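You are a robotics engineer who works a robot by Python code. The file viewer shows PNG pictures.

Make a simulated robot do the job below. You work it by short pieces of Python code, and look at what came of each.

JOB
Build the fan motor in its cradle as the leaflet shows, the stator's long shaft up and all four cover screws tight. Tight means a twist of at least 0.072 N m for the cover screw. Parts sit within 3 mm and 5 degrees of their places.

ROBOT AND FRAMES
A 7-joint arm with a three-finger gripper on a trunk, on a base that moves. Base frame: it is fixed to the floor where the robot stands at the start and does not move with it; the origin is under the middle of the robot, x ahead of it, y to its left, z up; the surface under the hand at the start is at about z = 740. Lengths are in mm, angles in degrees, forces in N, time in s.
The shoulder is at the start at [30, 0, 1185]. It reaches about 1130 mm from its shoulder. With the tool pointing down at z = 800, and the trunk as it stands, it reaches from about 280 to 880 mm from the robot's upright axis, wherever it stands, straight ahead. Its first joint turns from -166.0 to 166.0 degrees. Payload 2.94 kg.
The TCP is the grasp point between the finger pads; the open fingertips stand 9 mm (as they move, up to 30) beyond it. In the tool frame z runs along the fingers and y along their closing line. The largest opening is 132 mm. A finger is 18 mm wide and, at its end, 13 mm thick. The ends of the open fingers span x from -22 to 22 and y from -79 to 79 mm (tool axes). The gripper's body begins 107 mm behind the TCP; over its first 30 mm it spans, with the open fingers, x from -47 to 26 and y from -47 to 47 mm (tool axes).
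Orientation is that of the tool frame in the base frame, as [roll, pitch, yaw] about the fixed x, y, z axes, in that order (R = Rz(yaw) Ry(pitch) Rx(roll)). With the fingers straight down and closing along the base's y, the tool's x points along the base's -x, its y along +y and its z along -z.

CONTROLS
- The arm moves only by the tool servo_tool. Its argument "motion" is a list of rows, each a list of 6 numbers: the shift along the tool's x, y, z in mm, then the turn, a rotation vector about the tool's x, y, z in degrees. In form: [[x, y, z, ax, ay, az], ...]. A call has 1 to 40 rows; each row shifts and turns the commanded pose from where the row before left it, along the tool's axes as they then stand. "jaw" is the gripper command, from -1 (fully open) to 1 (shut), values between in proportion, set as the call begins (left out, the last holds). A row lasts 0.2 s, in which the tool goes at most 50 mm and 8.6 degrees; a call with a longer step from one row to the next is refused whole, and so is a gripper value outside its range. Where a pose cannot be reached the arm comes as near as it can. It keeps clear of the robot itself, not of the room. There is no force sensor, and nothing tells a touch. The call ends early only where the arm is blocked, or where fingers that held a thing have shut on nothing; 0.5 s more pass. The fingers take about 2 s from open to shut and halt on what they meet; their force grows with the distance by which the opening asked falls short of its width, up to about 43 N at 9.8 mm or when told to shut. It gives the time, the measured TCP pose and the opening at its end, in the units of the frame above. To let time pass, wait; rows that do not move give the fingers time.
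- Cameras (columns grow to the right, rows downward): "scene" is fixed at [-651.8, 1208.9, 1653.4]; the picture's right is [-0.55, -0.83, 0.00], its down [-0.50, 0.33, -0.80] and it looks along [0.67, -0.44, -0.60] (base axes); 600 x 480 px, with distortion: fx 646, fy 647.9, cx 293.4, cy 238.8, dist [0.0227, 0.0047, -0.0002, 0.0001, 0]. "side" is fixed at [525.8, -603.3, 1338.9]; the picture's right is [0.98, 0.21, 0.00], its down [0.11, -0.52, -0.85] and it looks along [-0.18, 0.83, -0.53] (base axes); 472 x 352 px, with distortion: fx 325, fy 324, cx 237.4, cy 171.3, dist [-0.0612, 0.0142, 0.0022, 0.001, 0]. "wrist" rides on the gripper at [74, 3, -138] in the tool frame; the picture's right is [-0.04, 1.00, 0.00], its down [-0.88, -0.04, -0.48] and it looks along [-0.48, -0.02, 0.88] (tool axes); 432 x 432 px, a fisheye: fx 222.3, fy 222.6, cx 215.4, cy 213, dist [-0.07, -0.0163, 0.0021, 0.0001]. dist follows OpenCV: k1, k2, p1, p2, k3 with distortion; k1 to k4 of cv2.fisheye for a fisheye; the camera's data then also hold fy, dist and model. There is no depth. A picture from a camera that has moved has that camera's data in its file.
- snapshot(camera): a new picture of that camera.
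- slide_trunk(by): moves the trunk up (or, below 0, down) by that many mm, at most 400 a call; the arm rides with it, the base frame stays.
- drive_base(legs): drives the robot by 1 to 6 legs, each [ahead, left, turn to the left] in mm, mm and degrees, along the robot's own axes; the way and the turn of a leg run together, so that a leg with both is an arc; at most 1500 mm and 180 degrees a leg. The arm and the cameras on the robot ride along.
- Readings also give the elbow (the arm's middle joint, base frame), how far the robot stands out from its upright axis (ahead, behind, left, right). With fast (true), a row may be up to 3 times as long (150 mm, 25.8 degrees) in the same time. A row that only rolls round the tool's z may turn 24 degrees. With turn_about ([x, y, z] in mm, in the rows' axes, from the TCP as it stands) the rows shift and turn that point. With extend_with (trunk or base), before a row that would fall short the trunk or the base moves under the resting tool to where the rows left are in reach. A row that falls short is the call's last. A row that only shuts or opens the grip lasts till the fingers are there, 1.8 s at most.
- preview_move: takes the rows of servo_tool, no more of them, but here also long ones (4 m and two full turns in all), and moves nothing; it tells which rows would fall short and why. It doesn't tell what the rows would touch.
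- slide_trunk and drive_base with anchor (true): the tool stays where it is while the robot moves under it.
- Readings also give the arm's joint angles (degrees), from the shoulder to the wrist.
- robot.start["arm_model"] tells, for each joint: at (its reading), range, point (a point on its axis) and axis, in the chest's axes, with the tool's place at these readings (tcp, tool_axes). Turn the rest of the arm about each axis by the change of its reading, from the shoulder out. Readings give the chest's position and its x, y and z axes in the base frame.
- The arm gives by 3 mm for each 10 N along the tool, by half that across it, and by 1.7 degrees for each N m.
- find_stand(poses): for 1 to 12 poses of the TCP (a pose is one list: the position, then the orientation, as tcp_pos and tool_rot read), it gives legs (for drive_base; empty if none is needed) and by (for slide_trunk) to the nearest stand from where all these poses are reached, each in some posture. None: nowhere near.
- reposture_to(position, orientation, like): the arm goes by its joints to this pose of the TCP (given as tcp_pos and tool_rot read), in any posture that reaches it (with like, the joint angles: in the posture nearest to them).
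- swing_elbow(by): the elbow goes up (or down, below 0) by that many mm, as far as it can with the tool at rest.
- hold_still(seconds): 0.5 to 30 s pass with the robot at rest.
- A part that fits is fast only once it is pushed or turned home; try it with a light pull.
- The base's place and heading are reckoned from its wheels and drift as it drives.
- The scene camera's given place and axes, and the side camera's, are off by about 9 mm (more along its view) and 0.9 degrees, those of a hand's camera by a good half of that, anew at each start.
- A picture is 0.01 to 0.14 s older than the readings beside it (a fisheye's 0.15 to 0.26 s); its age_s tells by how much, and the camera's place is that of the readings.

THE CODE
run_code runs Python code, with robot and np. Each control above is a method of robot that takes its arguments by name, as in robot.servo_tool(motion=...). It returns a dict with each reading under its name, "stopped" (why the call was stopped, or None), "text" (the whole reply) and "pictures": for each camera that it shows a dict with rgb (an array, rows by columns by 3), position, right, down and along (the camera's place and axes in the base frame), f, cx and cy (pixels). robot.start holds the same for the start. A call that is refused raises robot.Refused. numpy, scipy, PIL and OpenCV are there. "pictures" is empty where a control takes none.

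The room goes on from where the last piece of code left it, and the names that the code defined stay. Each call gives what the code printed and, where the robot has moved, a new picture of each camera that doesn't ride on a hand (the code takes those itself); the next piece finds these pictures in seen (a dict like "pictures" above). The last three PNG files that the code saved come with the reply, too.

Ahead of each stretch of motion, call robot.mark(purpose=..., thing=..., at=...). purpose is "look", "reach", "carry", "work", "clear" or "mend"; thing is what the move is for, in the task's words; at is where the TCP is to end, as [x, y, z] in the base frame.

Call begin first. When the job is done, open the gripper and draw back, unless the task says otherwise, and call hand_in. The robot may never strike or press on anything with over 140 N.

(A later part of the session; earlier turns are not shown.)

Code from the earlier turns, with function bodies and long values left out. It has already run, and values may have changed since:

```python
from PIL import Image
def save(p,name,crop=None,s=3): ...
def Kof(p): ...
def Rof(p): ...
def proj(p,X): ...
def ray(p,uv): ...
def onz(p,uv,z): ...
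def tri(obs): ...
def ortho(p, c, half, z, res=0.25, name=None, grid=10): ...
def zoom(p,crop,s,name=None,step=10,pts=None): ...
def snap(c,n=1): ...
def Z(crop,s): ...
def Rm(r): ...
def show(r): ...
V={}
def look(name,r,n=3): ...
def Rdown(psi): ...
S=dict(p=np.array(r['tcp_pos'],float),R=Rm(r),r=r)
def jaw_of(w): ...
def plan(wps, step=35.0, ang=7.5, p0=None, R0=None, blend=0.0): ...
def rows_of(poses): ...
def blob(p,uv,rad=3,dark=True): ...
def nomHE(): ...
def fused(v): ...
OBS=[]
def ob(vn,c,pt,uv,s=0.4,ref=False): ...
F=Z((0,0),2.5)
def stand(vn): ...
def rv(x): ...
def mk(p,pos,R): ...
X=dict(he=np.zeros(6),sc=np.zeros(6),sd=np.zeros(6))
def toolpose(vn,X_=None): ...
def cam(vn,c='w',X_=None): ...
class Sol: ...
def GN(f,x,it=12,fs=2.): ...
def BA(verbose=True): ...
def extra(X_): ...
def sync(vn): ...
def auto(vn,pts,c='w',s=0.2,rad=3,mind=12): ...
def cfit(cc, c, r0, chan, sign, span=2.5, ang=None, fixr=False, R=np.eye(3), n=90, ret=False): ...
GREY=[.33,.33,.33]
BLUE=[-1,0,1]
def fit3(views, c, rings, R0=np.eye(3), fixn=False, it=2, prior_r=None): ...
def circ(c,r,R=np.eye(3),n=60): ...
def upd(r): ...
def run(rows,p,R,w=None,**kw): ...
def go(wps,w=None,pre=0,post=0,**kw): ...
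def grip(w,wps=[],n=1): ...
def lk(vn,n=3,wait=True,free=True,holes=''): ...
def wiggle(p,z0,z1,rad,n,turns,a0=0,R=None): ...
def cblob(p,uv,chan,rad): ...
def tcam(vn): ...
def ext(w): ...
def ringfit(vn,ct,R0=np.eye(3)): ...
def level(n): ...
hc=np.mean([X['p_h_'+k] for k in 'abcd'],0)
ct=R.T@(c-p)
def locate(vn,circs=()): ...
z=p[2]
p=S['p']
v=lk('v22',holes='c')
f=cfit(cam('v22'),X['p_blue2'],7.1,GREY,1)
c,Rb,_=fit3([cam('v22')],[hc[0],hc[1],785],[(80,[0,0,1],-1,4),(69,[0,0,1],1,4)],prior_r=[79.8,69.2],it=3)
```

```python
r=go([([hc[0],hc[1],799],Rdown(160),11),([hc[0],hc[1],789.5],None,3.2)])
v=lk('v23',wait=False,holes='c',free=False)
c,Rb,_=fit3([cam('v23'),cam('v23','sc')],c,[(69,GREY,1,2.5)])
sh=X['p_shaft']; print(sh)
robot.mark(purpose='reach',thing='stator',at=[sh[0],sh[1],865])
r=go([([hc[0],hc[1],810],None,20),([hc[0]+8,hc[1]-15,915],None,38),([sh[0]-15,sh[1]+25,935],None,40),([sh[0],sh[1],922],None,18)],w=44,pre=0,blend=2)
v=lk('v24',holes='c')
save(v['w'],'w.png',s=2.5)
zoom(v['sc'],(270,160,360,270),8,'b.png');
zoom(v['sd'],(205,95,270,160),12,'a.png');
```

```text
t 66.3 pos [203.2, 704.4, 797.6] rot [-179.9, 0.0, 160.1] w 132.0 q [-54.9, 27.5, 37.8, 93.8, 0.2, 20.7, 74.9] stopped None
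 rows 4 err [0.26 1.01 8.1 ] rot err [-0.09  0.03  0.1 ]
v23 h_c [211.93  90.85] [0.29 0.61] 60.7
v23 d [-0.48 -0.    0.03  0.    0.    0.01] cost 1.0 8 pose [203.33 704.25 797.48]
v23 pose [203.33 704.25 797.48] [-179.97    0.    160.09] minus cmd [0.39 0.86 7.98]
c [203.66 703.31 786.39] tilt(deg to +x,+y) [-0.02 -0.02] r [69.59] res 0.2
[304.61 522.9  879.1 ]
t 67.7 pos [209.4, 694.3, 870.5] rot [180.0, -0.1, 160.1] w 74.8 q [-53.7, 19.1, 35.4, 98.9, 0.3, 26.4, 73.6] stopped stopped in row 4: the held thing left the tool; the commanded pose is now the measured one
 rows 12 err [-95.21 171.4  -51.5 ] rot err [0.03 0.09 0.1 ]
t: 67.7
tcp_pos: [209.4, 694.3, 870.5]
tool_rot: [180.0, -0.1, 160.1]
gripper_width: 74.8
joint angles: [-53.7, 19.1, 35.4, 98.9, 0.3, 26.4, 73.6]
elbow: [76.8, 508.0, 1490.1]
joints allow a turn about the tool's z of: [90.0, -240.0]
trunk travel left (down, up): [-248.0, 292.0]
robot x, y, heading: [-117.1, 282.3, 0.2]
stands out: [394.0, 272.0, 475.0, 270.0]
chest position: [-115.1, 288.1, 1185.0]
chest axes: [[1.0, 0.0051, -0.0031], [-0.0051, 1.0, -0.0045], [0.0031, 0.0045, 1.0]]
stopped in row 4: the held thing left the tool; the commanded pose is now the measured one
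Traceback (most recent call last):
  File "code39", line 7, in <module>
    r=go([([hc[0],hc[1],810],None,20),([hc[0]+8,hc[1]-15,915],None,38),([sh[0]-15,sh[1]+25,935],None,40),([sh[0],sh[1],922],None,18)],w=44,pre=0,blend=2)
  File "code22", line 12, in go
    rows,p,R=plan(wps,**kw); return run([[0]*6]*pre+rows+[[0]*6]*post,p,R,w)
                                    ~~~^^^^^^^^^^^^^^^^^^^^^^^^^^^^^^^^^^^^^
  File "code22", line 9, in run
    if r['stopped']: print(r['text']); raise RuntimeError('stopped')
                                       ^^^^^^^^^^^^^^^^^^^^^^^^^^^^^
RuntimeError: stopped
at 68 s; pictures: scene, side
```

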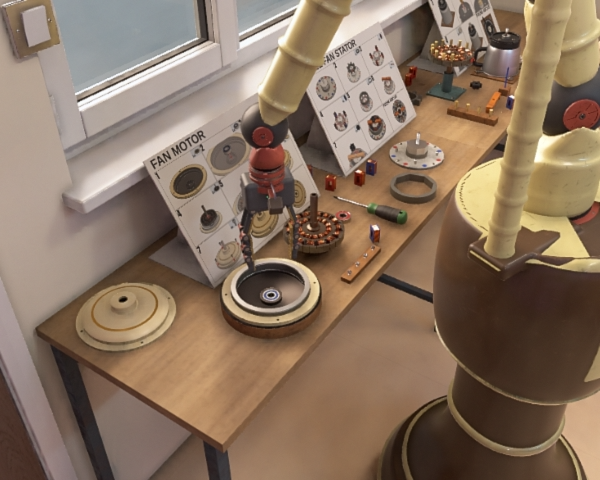

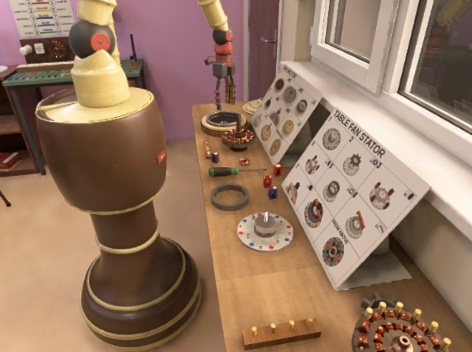

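```python
S['p'],S['R']=S['mp'],S['mR']
fit3([mk(seen['scene'],cam('v0','sc')['position'],Rof(cam('v0','sc')))],c,[(69,GREY,1,2.5)],prior_r=[69.1])
fit3([cam('v22','sc')],c,[(69,GREY,1,2.5)],prior_r=[69.1])
r=go([([225,665,918],Rdown(160),30),([sh[0]-15,sh[1]+25,935],None,40),([sh[0],sh[1],922],None,18)],w=44,blend=2)
v=lk('v24',holes='c')
save(v['w'],'w.png',s=2.5)
zoom(v['sc'],(270,160,360,270),8,'b.png');
zoom(v['sd'],(205,95,270,160),12,'a.png');
```

```text
c [199.19 705.94 790.89] tilt(deg to +x,+y) [ 0.02 -0.06] r [69.1] res 0.19
c [199.13 706.12 790.95] tilt(deg to +x,+y) [ 0.02 -0.14] r [69.1] res 0.21
t 70.1 pos [304.4, 522.1, 920.8] rot [180.0, -0.2, 160.1] w 43.8 q [-30.8, 9.3, 35.2, 107.1, 0.6, 28.4, 50.5] stopped None
 rows 8 err [-0.21 -0.8  -1.2 ] rot err [0.07 0.19 0.1 ]
t 70.6 pos [304.1, 522.2, 921.0] rot [-179.9, -0.1, 160.1] w 43.8 q [-30.9, 9.2, 35.2, 107.1, 0.3, 28.4, 50.9] stopped None
v24 h_c [303.42  16.91] [-0.39  0.51] 17.5
v24 d [-0.28  0.35  0.34  0.06  0.04  0.  ] cost 3.6 8 pose [303.86 522.43 921.17]
v24 pose [303.86 522.43 921.17] [-179.98   -0.21  160.14] minus cmd [-0.75 -0.46 -0.83]
at 71 s; pictures: scene, side, w.png, b.png, a.png
```

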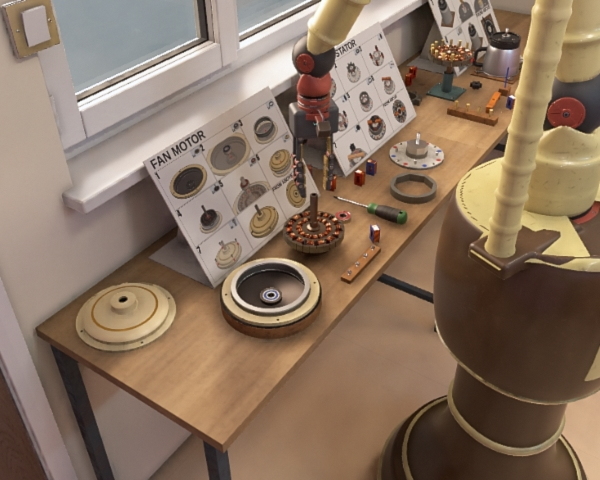

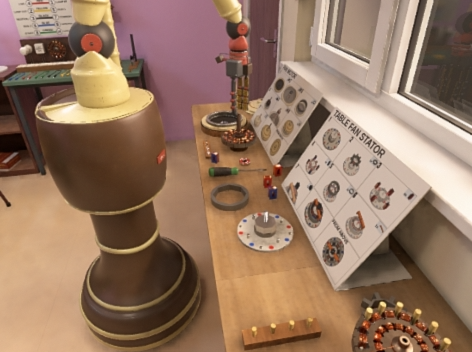

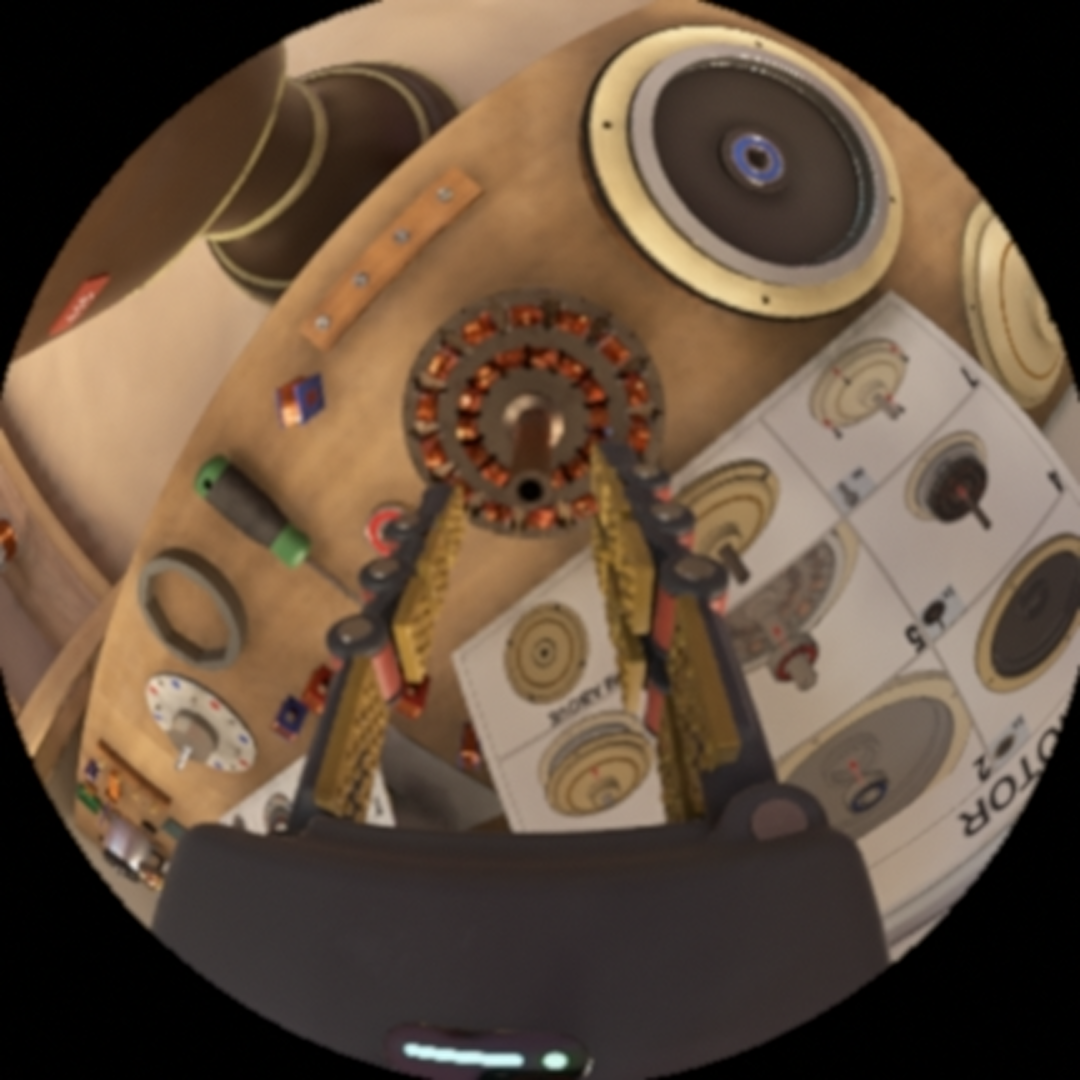

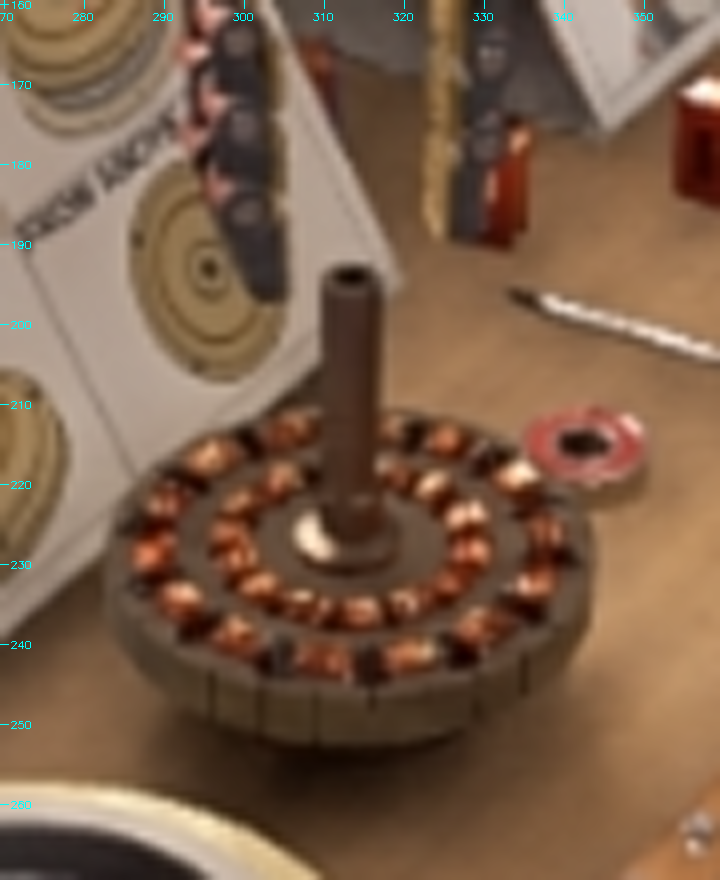

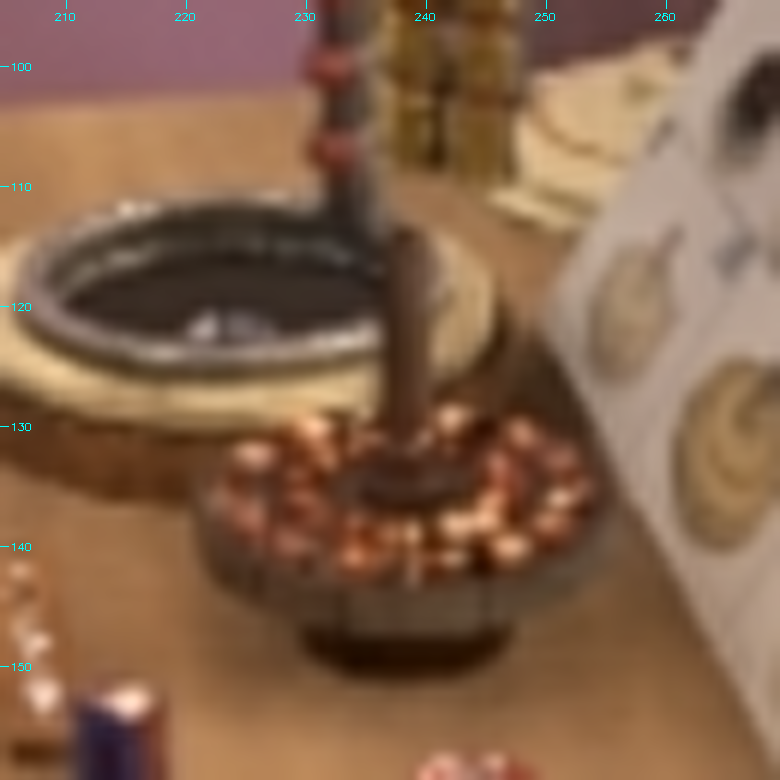

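```python
auto('v24',['h_a','h_b','h_d'])
cc=cam('v24'); f=cfit(cc,sh,4.5,GREY,1); print(f); ob('v24','w','shaft',proj(cc,f[0])[0],0.2)
f=cfit(cc,X['p_blue2'],14.4,BLUE,-1); ob('v24','w','blue2',proj(cc,f[0])[0],0.3)
for k,uv in dict(s1=F(445,194),s2=F(402,236),s3=F(361,280),s4=F(322,323),hh=F(209,482)).items(): ob('v24','w',k,uv,0.5)
for k,uv in dict(lf1=F(452,654),lf2=F(893,290)).items(): ob('v24','w',k,uv,0.8)
auto('v22',['h_b','c_a','c_d']); ob('v22','w','covtop',F(1039,558),0.6)
BA(['he','sc','p_h','p_s','p_c','p_blue','p_red','d_v2'])
hc=np.mean([X['p_h_'+k] for k in 'abcd'],0); sh=X['p_shaft']; print(hc)
c,Rb,rs=fit3([cam('v24'),cam('v0')],[sh[0],sh[1],793],[(67.5,[1,0,0],1,3)],fixn=True)
pts=np.vstack([circ(c,rs[0]),circ(c-[0,0,18],rs[0]),circ([sh[0],sh[1],800],14,n=20)])
zoom(V['v24']['sc'],(270,180,360,270),10,'b.png',pts=proj(cam('v24','sc'),pts));
zoom(V['v24']['w'],(150,100,280,230),7,'a.png',pts=proj(cam('v24'),pts));
```

```text
v24 h_a [306.15 119.64] [-0.35 -0.09] 38.4
v24 h_b [242.91  49.66] [-0.54 -0.11] 44.9
v24 h_d [356.76  79.61] [-0.41 -0.28] 16.3
(array([304.72, 522.65, 879.1 ]), np.float64(4.2), 0.16, 90)
v22 h_b [116.44 197.21] [0.17 0.09] 60.0
v22 c_a [404.43 155.16] [-0.39 -0.12] 18.7
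v22 c_d [364.8  227.61] [-1.33  0.31] 13.8
cost 167.14733741390458 n 558 270
he [ 4.83  4.23 -3.96 -0.53 -0.12  0.21] +- [0.49 0.25 1.22 0.07 0.06 0.05]
sc [ 7.68 -3.53 -4.81  0.47  0.1  -1.23] +- [2.28 1.39 2.55 0.09 0.08 0.07]
d_v2 [ 0.75  0.75 -0.46  0.07 -0.    0.1 ] +- [0.26 0.26 0.28 0.06 0.07 0.05]
p_h_a [285.81 666.74 776.11] +- [0.5  0.3  1.22]
p_h_b [166.   620.44 776.14] +- [0.45 0.32 1.22]
p_h_c [119.68 740.26 776.15] +- [0.44 0.29 1.22]
p_h_d [239.51 786.59 776.23] +- [0.47 0.3  1.22]
p_blue [157.38 880.98 749.25] +- [0.65 0.41 1.43]
p_red [349.5  403.66 750.12] +- [1.23 1.02 1.9 ]
p_covtop [335.59 963.87 786.38] +- [1.6  0.94 1.89]
p_shaft [304.86 522.78 878.95] +- [0.72 0.45 1.62]
p_s1 [169.77 525.49 754.92] +- [0.68 0.6  1.36]
p_s2 [181.96 494.14 754.91] +- [0.69 0.62 1.37]
p_s3 [194.44 462.   754.91] +- [0.71 0.66 1.37]
p_s4 [206.57 429.67 754.93] +- [0.73 0.71 1.37]
p_hh [257.33 303.85 767.75] +- [1.08 1.44 2.3 ]
p_c_b [ 342.74 1054.85  745.56] +- [0.99 0.67 1.34]
p_c_a [245.95 970.45 745.54] +- [0.69 0.47 1.33]
p_c_d [330.43 873.93 744.86] +- [0.99 0.57 1.49]
d_v20 [ 0.25 -0.   -0.15 -0.    0.01 -0.02] +- [0.23 0.22 0.35 0.08 0.08 0.07]
p_blue2 [202.31 703.69 759.  ] +- [0.53 0.31 1.31]
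d_v21 [ 0.62  0.05 -0.11  0.    0.01 -0.05] +- [0.23 0.21 0.34 0.08 0.08 0.07]
d_v22 [-0.29 -0.23  0.06  0.02 -0.   -0.01] +- [0.16 0.17 0.25 0.07 0.08 0.06]
d_v23 [-0.46 -0.02  0.03  0.    0.01  0.01] +- [0.19 0.2  0.4  0.08 0.08 0.08]
d_v24 [-0.02  0.34  0.45  0.06  0.01  0.  ] +- [0.29 0.3  0.34 0.07 0.07 0.06]
  outlier ('v0', 'w', 'tc1') [-2.72  0.23]
[202.75 703.51 776.16]
c [305.14 522.8  785.05] tilt(deg to +x,+y) [-0.  0.] r [69.72] res 0.24
at 71 s; pictures: b.png, a.png
```

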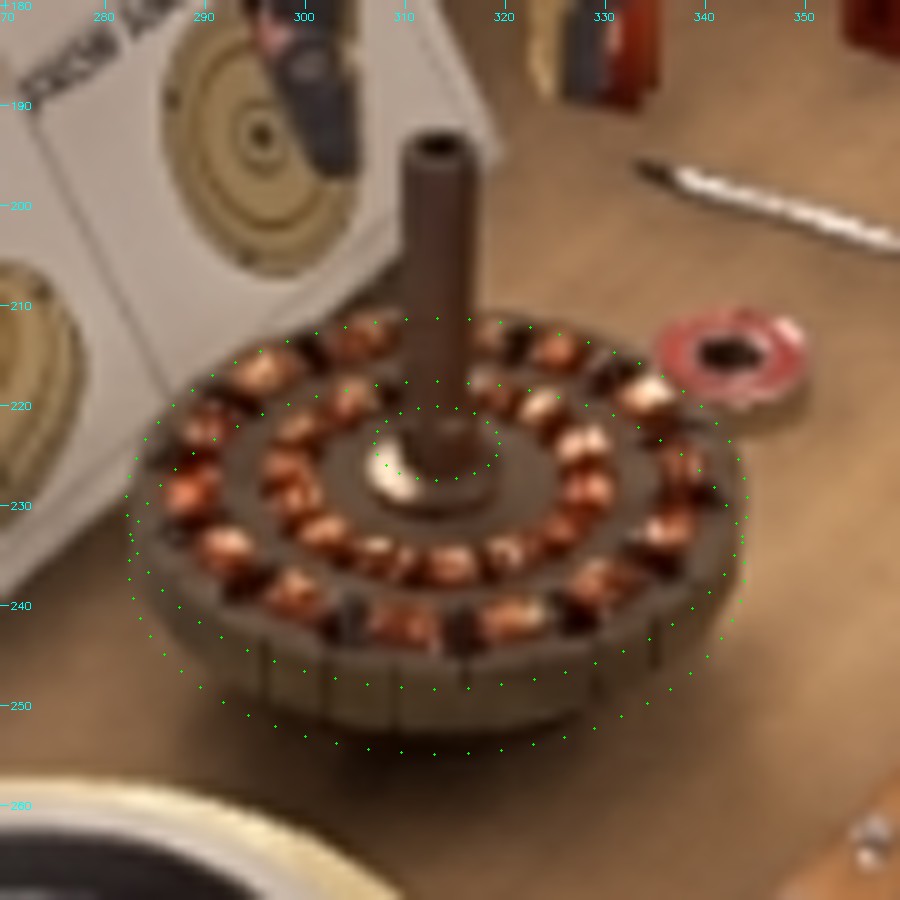

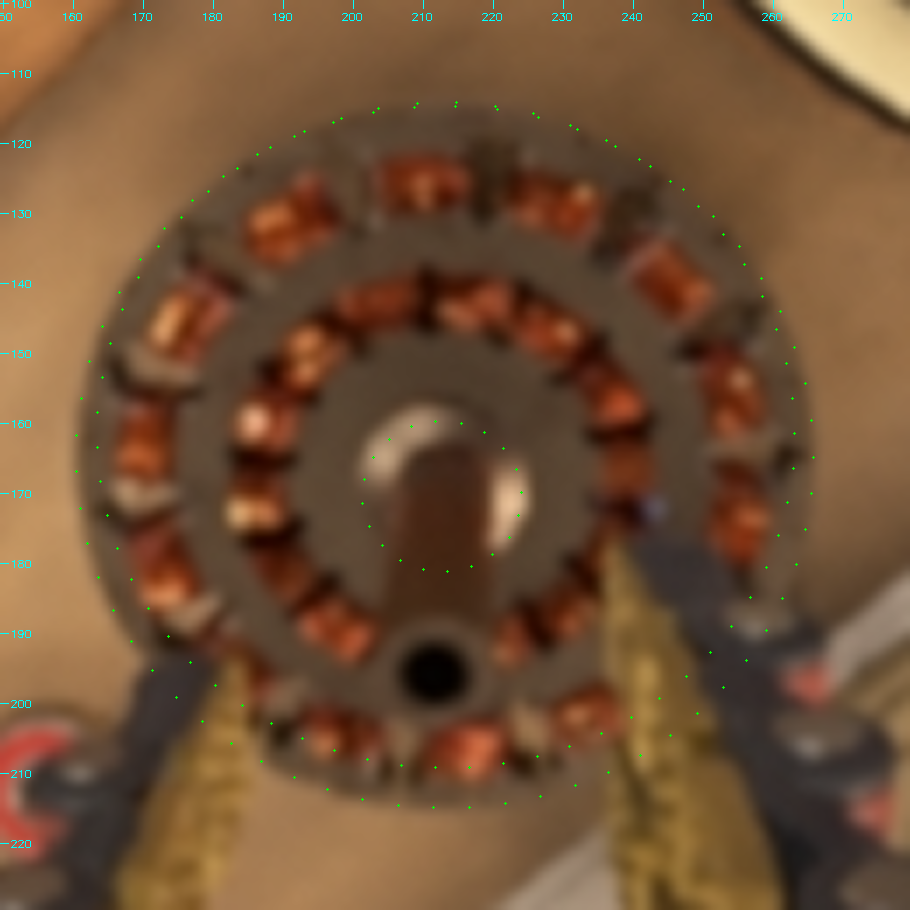

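```python
sync('v24'); q=sh+Rdown(160)@[0,-0.5,0]
r=go([([q[0],q[1],875],Rdown(160),24),([q[0],q[1],860],None,8)])
r=grip(0)
v=lk('v25',free=False)
f=cfit(cam('v25'),sh,4.2,GREY,1); print(f)
robot.mark(purpose='carry',thing='stator',at=[hc[0],hc[1],856])
p=S['p']
r=go([(p+[0,0,8],None,4),(p+[0,0,60],None,18)])
v=lk('v26',holes='ab')
Image.fromarray(np.hstack([zoom(V[k]['w'],(120,90,300,290),4) for k in('v25','v26')])).save('a.png')
zoom(v['sc'],(270,140,360,270),8,'b.png');
zoom(v['sd'],(205,85,270,160),12,'c.png');
```

```text
t 71.8 pos [304.3, 521.9, 859.6] rot [-179.8, 0.2, 160.1] w 43.8 q [-31.0, 15.0, 38.7, 104.5, -0.4, 21.5, 51.5] stopped None
 rows 4 err [-0.39 -0.41 -0.4 ] rot err [-0.26 -0.12  0.1 ]
t 73.4 pos [304.0, 522.2, 859.2] rot [-179.9, 0.1, 159.9] w 16.0 q [-31.0, 15.0, 38.7, 104.4, -0.4, 21.6, 51.7] stopped None
 rows 1 err [-0.69 -0.11 -0.8 ] rot err [-0.13 -0.06 -0.1 ]
t 73.9 pos [304.0, 522.2, 859.2] rot [-179.9, 0.1, 159.9] w 16.0 q [-31.0, 15.0, 38.7, 104.4, -0.4, 21.6, 51.7] stopped None
v25 pose [304.31 522.5  859.75] [-179.94    0.05  159.94] minus cmd [-0.38  0.19 -0.25]
(array([304.45, 522.65, 878.95]), np.float64(4.39), 0.09, 90)
t 76.1 pos [303.6, 520.5, 920.0] rot [-179.8, 0.2, 160.0] w 16.0 q [-30.9, 8.9, 35.5, 107.3, -0.5, 28.1, 51.5] stopped None
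 rows 5 err [-1.09 -1.81  0.  ] rot err [-0.26 -0.12 -0.  ]
t 76.6 pos [304.1, 520.6, 920.5] rot [-179.8, 0.2, 160.0] w 16.0 q [-30.9, 8.9, 35.5, 107.3, -0.5, 28.1, 51.5] stopped None
v26 h_a [307.39 118.2 ] [-0.43 -0.36] 39.6
v26 h_b [243.81  48.04] [-0.57 -0.06] 44.9
v26 d [ 0.33  0.33  0.16  0.03 -0.01 -0.05] cost 1.9 10 pose [305.14 521.09 920.63]
v26 pose [305.14 521.09 920.63] [-179.83    0.15  160.  ] minus cmd [ 0.46 -1.21  0.63]
at 77 s; pictures: scene, side, a.png, b.png, c.png
```

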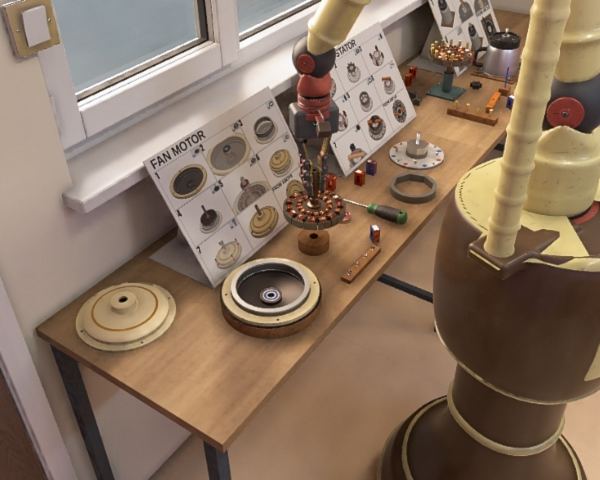

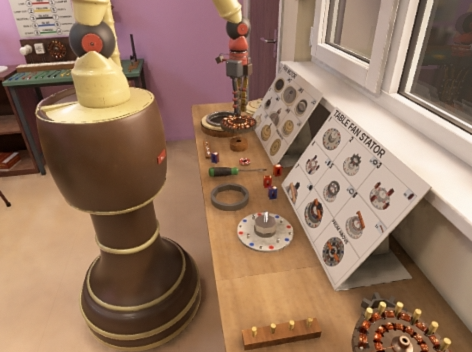

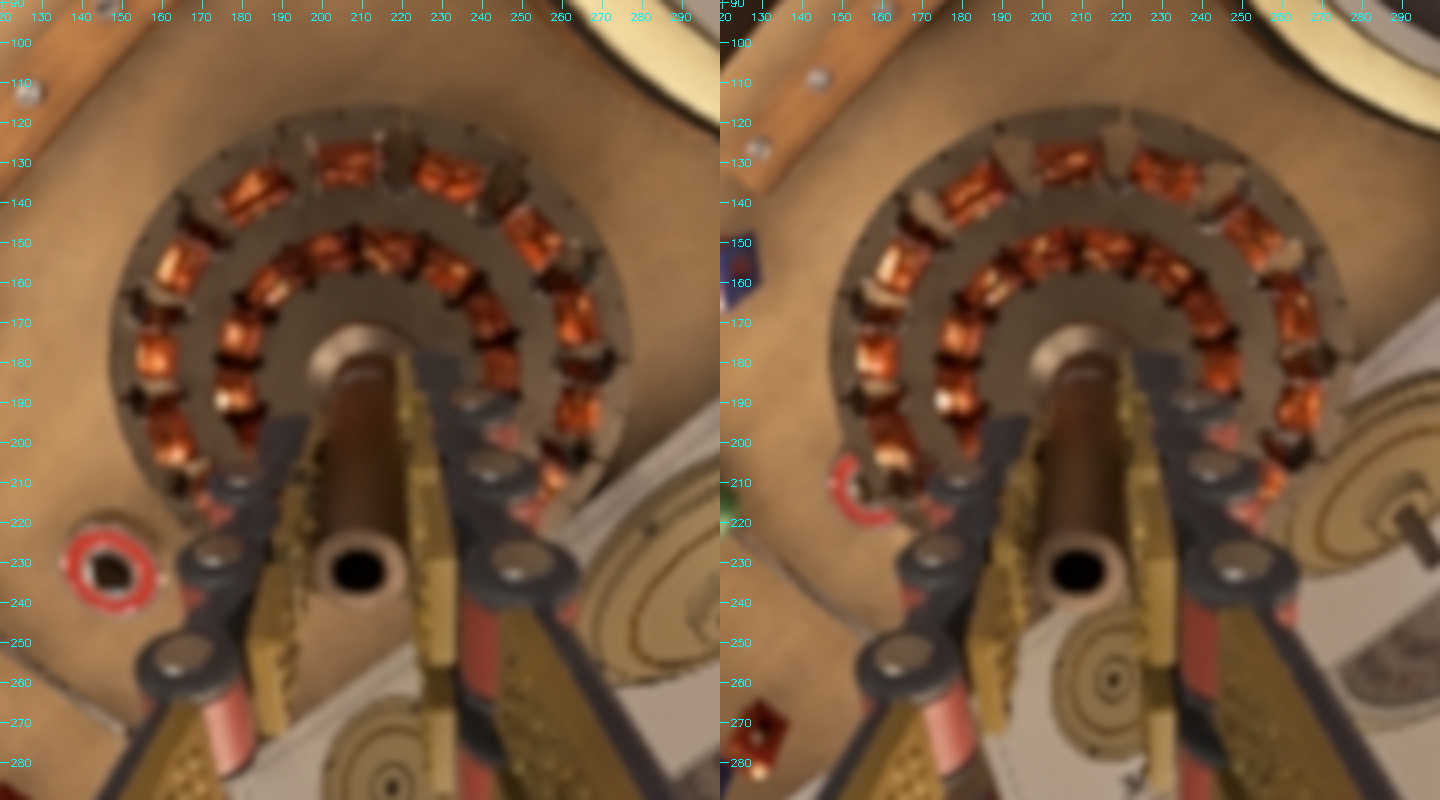

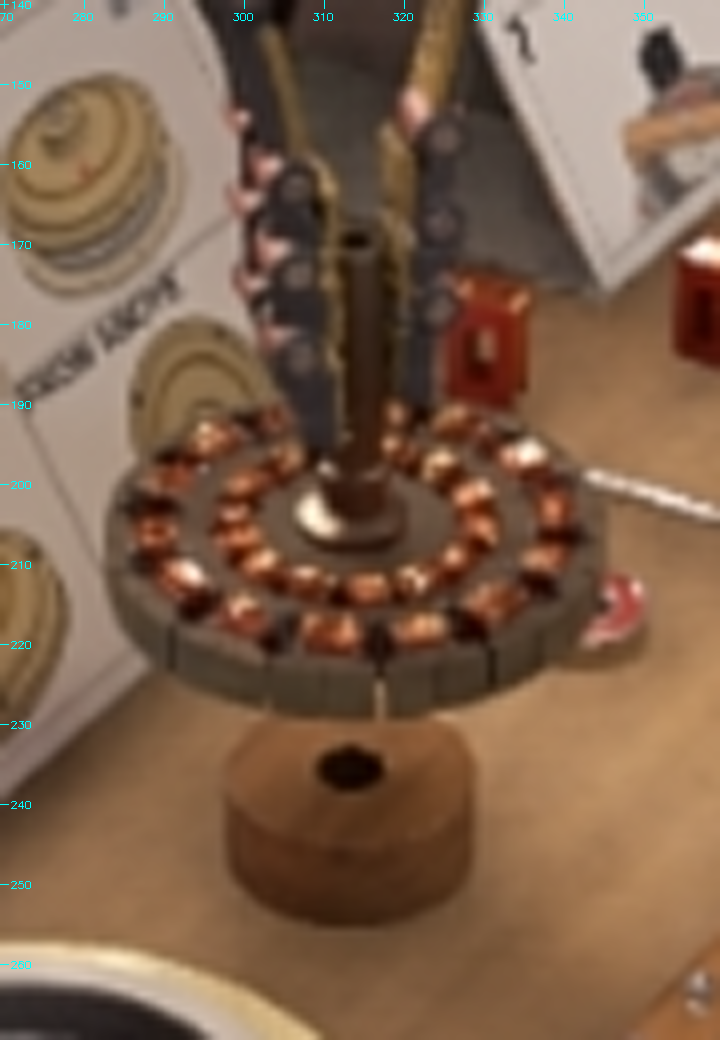

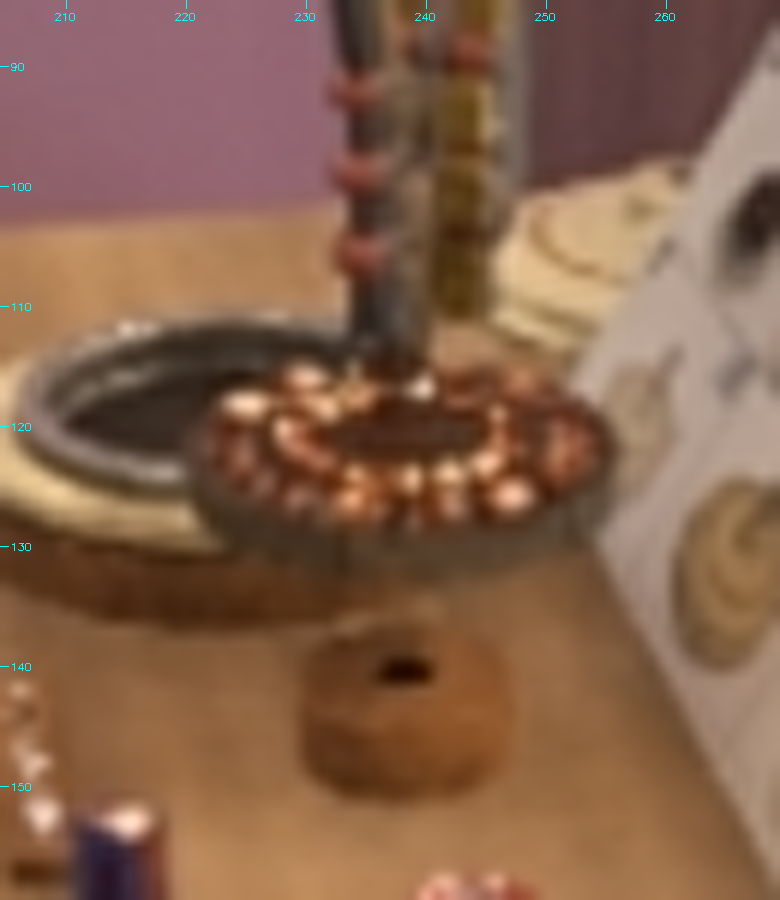

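```python
q=hc+Rdown(160)@[0,-0.5,0]
r=go([([295,540,924],Rdown(160),22),([q[0]+6,q[1]-10,922],None,35),([q[0],q[1],900],None,14),([q[0],q[1],880],None,10)],blend=1)
v=lk('v27',holes='bcd')
p,R=toolpose('v27')
for vn in('v25','v26','v27'):
    t=tcam(vn); print(vn,cfit(t,[0,0,-19.2],4.3,GREY,1),cfit(t,[0,0,70],68.2,[1,0,0],1,3,ang=np.arange(-105,105,3)))
print(cfit(cam('v27'),p+R@[0,0,70],68.2,[1,0,0],1,3,ang=np.arange(55,265,3)))
zoom(v['w'],(100,70,325,290),5,'a.png')
zoom(v['sc'],(210,215,335,345),8,'b.png');
```

```text
t 79.2 pos [203.5, 703.4, 880.1] rot [179.9, -0.1, 160.0] w 16.0 q [-54.9, 17.8, 35.5, 98.7, 0.3, 27.6, 75.0] stopped None
 rows 11 err [0.92 0.36 0.1 ] rot err [ 0.13  0.06 -0.  ]
t 79.7 pos [203.4, 703.4, 880.5] rot [179.9, -0.1, 160.0] w 16.0 q [-55.0, 17.8, 35.5, 98.7, 0.3, 27.6, 75.0] stopped None
v27 h_b [137.31 173.73] [0.44 0.83] 54.2
v27 h_c [213.85  96.54] [0.61 0.79] 50.5
v27 h_d [286.49 177.49] [0.64 0.7 ] 40.7
v27 d [-1.03 -0.27 -0.31 -0.01  0.02 -0.02] cost 6.0 12 pose [202.06 703.15 880.63]
v27 pose [202.06 703.15 880.63] [179.87  -0.11 160.03] minus cmd [-0.52  0.11  0.63]
v25 (array([ -0.1 ,   0.17, -19.2 ]), np.float64(4.39), 0.09, 90) (array([ 1.23,  0.5 , 70.  ]), np.float64(68.47), 0.2, 65)
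v26 (array([ -0.28,   0.13, -19.2 ]), np.float64(4.42), 0.08, 90) (array([ 1.24,  0.55, 70.  ]), np.float64(68.5), 0.19, 62)
v27 (array([  0.07,   0.64, -19.2 ]), np.float64(4.34), 0.09, 90) (array([ 0.87, -0.09, 70.  ]), np.float64(68.39), 0.12, 70)
(array([201.12, 703.57, 810.63]), np.float64(68.36), 0.11, 70)
at 80 s; pictures: scene, side, a.png, b.png
```

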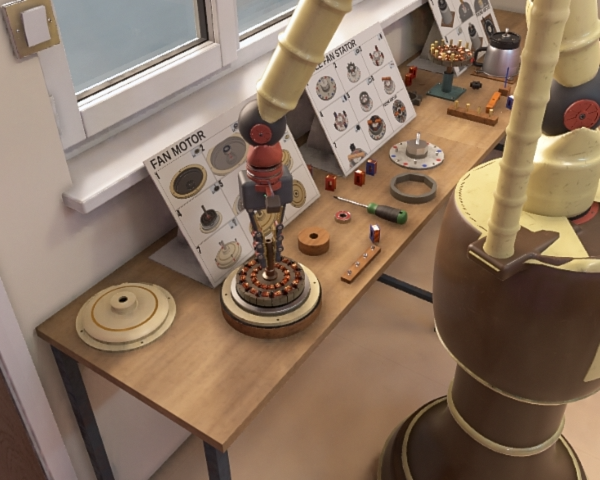

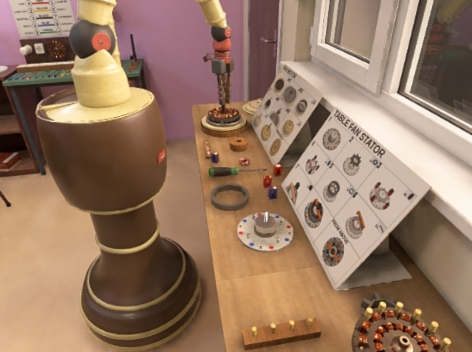

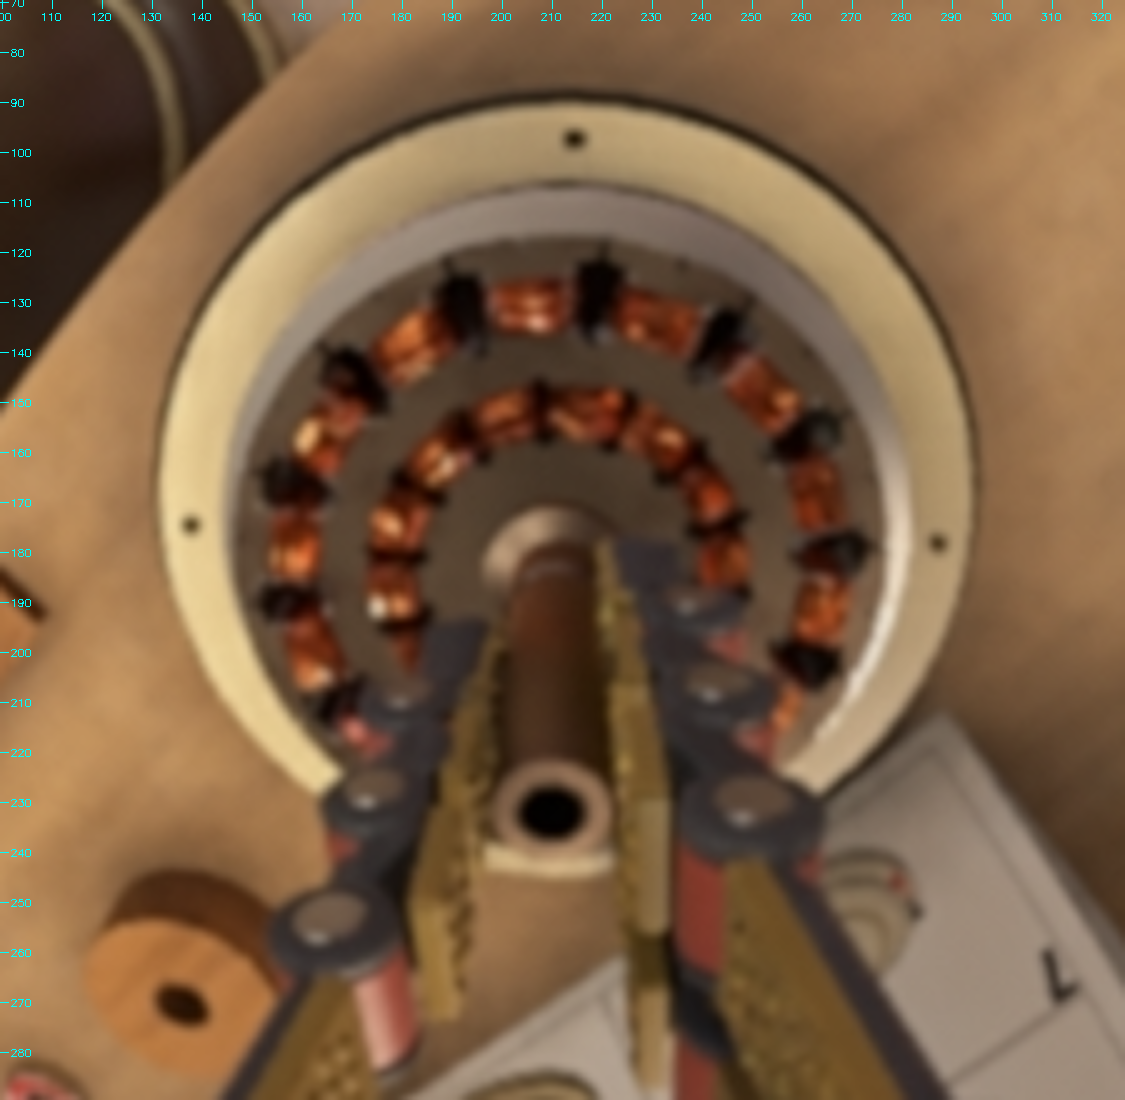

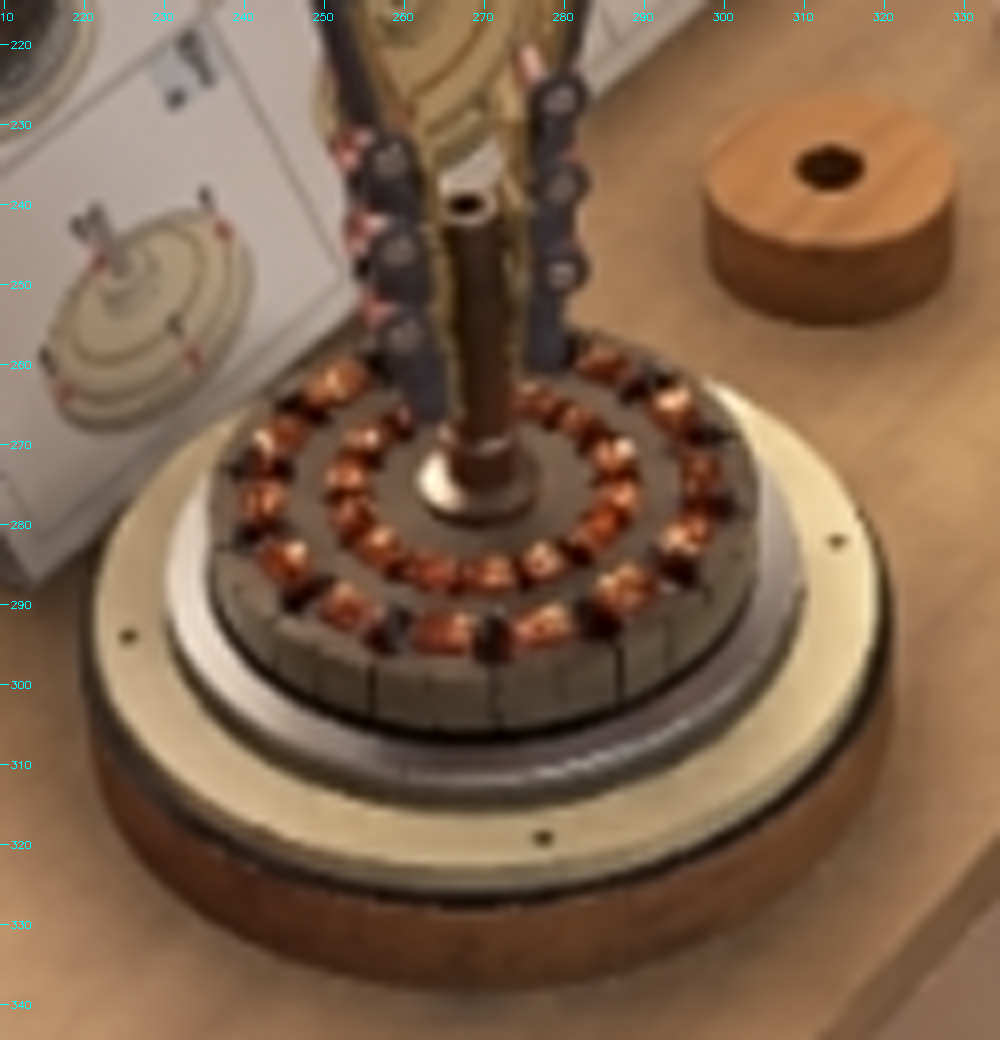

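```python
p=S['p']+[0.7,0.7,0]
r=go([([p[0],p[1],876],None)]+wiggle(p,874,862.5,0.6,13,2,160)+[([p[0],p[1],861],None),([p[0],p[1],859],None)])
v=lk('v28',holes='bcd',free=False)
for vn in('v28',):
    t=tcam(vn); print(vn,cfit(t,[0,0,-19.2],4.3,GREY,1))
zoom(v['w'],(100,70,325,290),5,'a.png')
zoom(v['sc'],(210,215,335,345),8,'b.png');
```

```text
t 83.3 pos [202.3, 704.4, 859.2] rot [180.0, 0.1, 160.0] w 16.0 q [-55.1, 20.0, 36.5, 97.5, -0.3, 25.7, 75.7] stopped None
 rows 16 err [-0.46  0.55  0.2 ] rot err [-0.19 -0.15 -0.03]
t 83.8 pos [202.2, 704.5, 859.2] rot [-180.0, 0.1, 160.0] w 16.0 q [-55.1, 20.0, 36.4, 97.5, -0.3, 25.7, 75.7] stopped None
v28 h_b [130.87 180.57] [-0.09 -0.29] 55.4
v28 h_c [212.98  96.3 ] [ 0.07 -0.57] 60.9
v28 h_d [291.61 184.58] [ 0.14 -0.54] 40.3
v28 d [ 0.45 -0.27 -0.1   0.01 -0.02 -0.02] cost 1.9 12 pose [202.84 704.37 858.59]
v28 pose [202.84 704.37 858.59] [-179.99    0.11  159.97] minus cmd [ 0.08  0.52 -0.41]
v28 (array([  0. ,   0.7, -19.2]), np.float64(4.37), 0.08, 90)
at 84 s; pictures: scene, side, a.png, b.png
```

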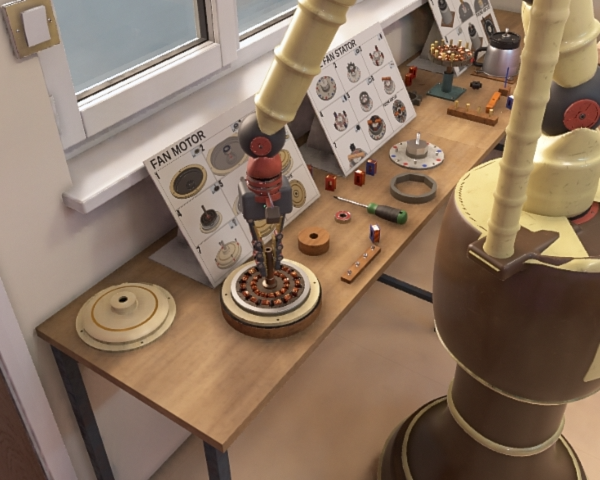

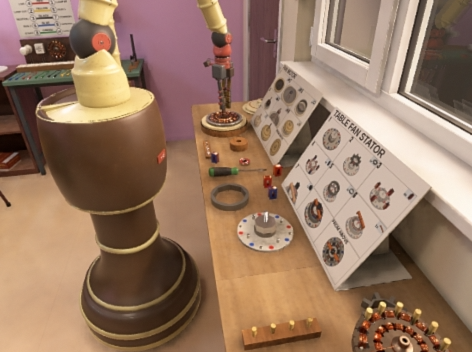

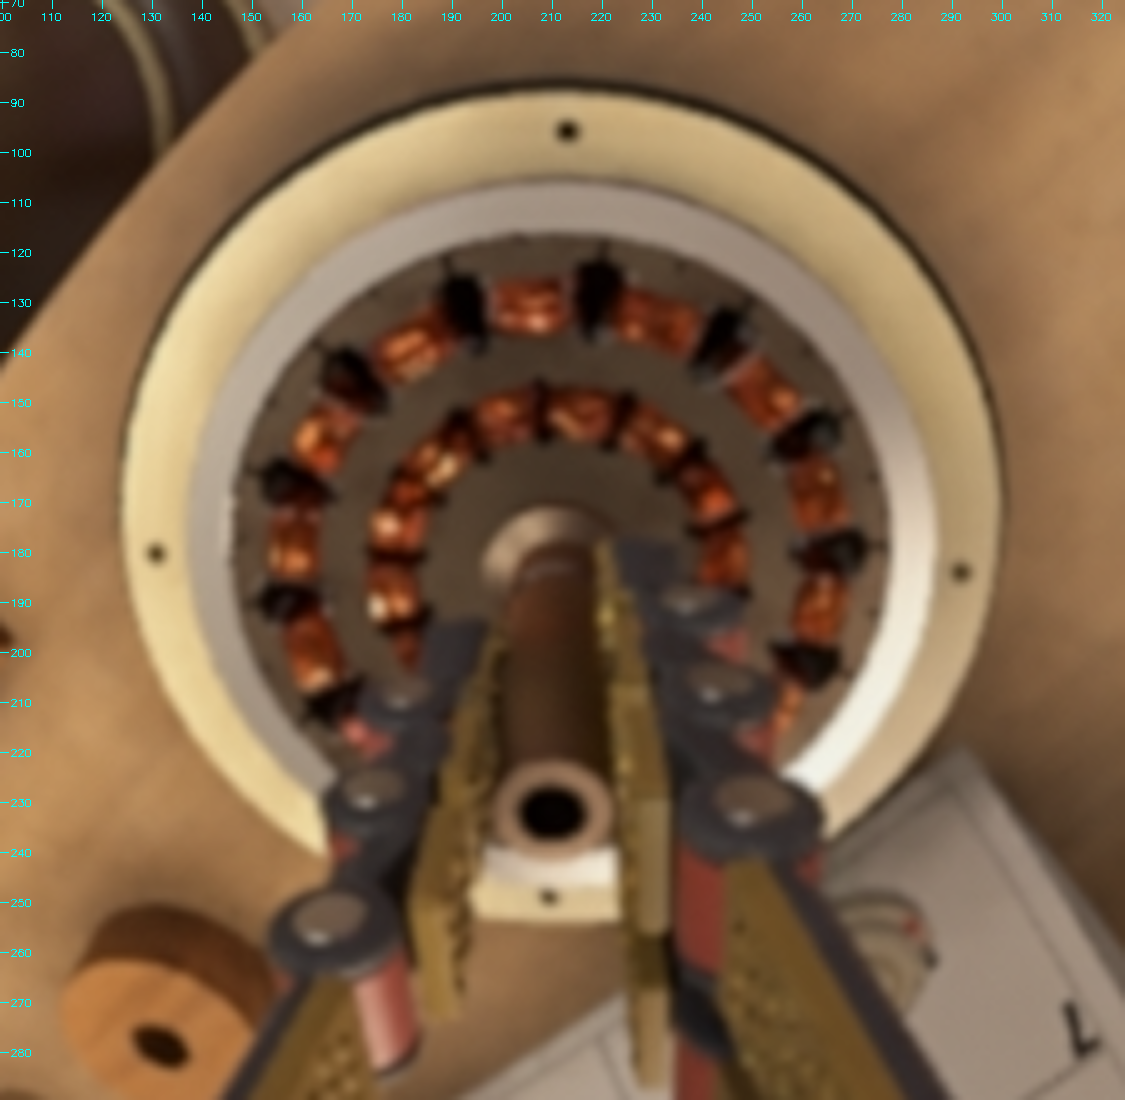

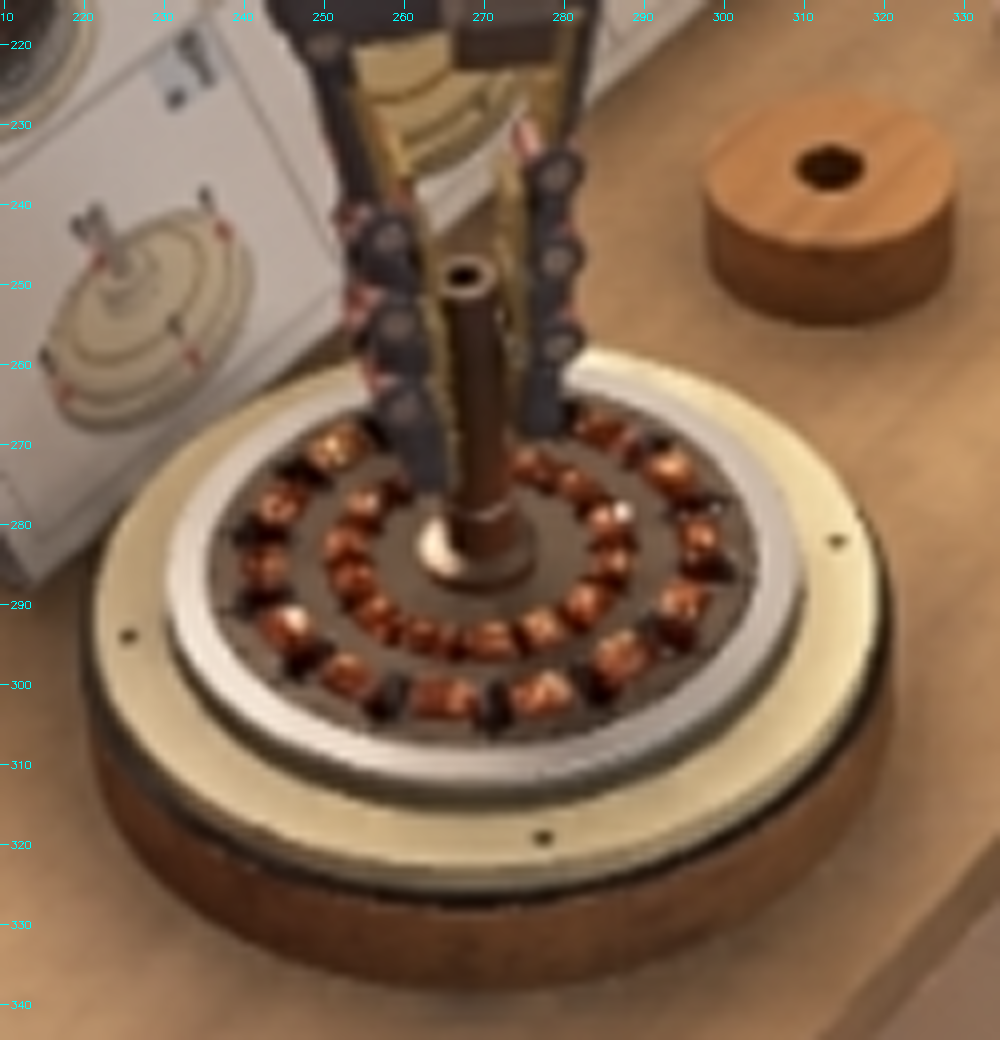

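```python
robot.mark(purpose='work',thing='stator',at=[hc[0],hc[1],855])
p=S['p']+[-0.1,-0.4,0]
r=go([([p[0],p[1],849.5],None,2.4)])
v=lk('v29',holes='abcd',free=False)
t=tcam('v29'); print(cfit(t,[0,0,-19.2],4.3,GREY,1))
zoom(v['w'],(100,70,325,290),5,'a.png')
zoom(v['sc'],(210,215,335,345),8,'b.png');
```

```text
t 84.8 pos [202.7, 704.7, 856.2] rot [-180.0, 0.0, 160.0] w 16.0 q [-55.0, 20.6, 36.6, 97.0, -0.1, 25.5, 75.4] stopped None
 rows 4 err [0.04 1.25 6.7 ] rot err [-0.16 -0.06 -0.03]
t 85.3 pos [202.8, 704.6, 856.2] rot [179.9, -0.2, 160.1] w 16.0 q [-54.9, 20.6, 36.6, 97.0, 0.2, 25.5, 75.0] stopped None
v29 h_a [209.32 250.88] [-0.09 -0.12] 51.1
v29 h_b [129.79 181.36] [-0.12  0.07] 53.8
v29 h_c [213.08  95.91] [-0.09 -0.39] 61.7
v29 h_d [292.52 185.44] [ 0.29 -0.18] 45.1
v29 d [ 0.25 -0.09 -0.32 -0.01 -0.02 -0.03] cost 3.1 14 pose [203.12 704.1  855.  ]
v29 pose [203.12 704.1  855.  ] [179.88  -0.13 160.03] minus cmd [0.46 0.65 5.5 ]
(array([  0.06,   0.66, -19.2 ]), np.float64(4.36), 0.08, 90)
at 85 s; pictures: scene, side, a.png, b.png
```

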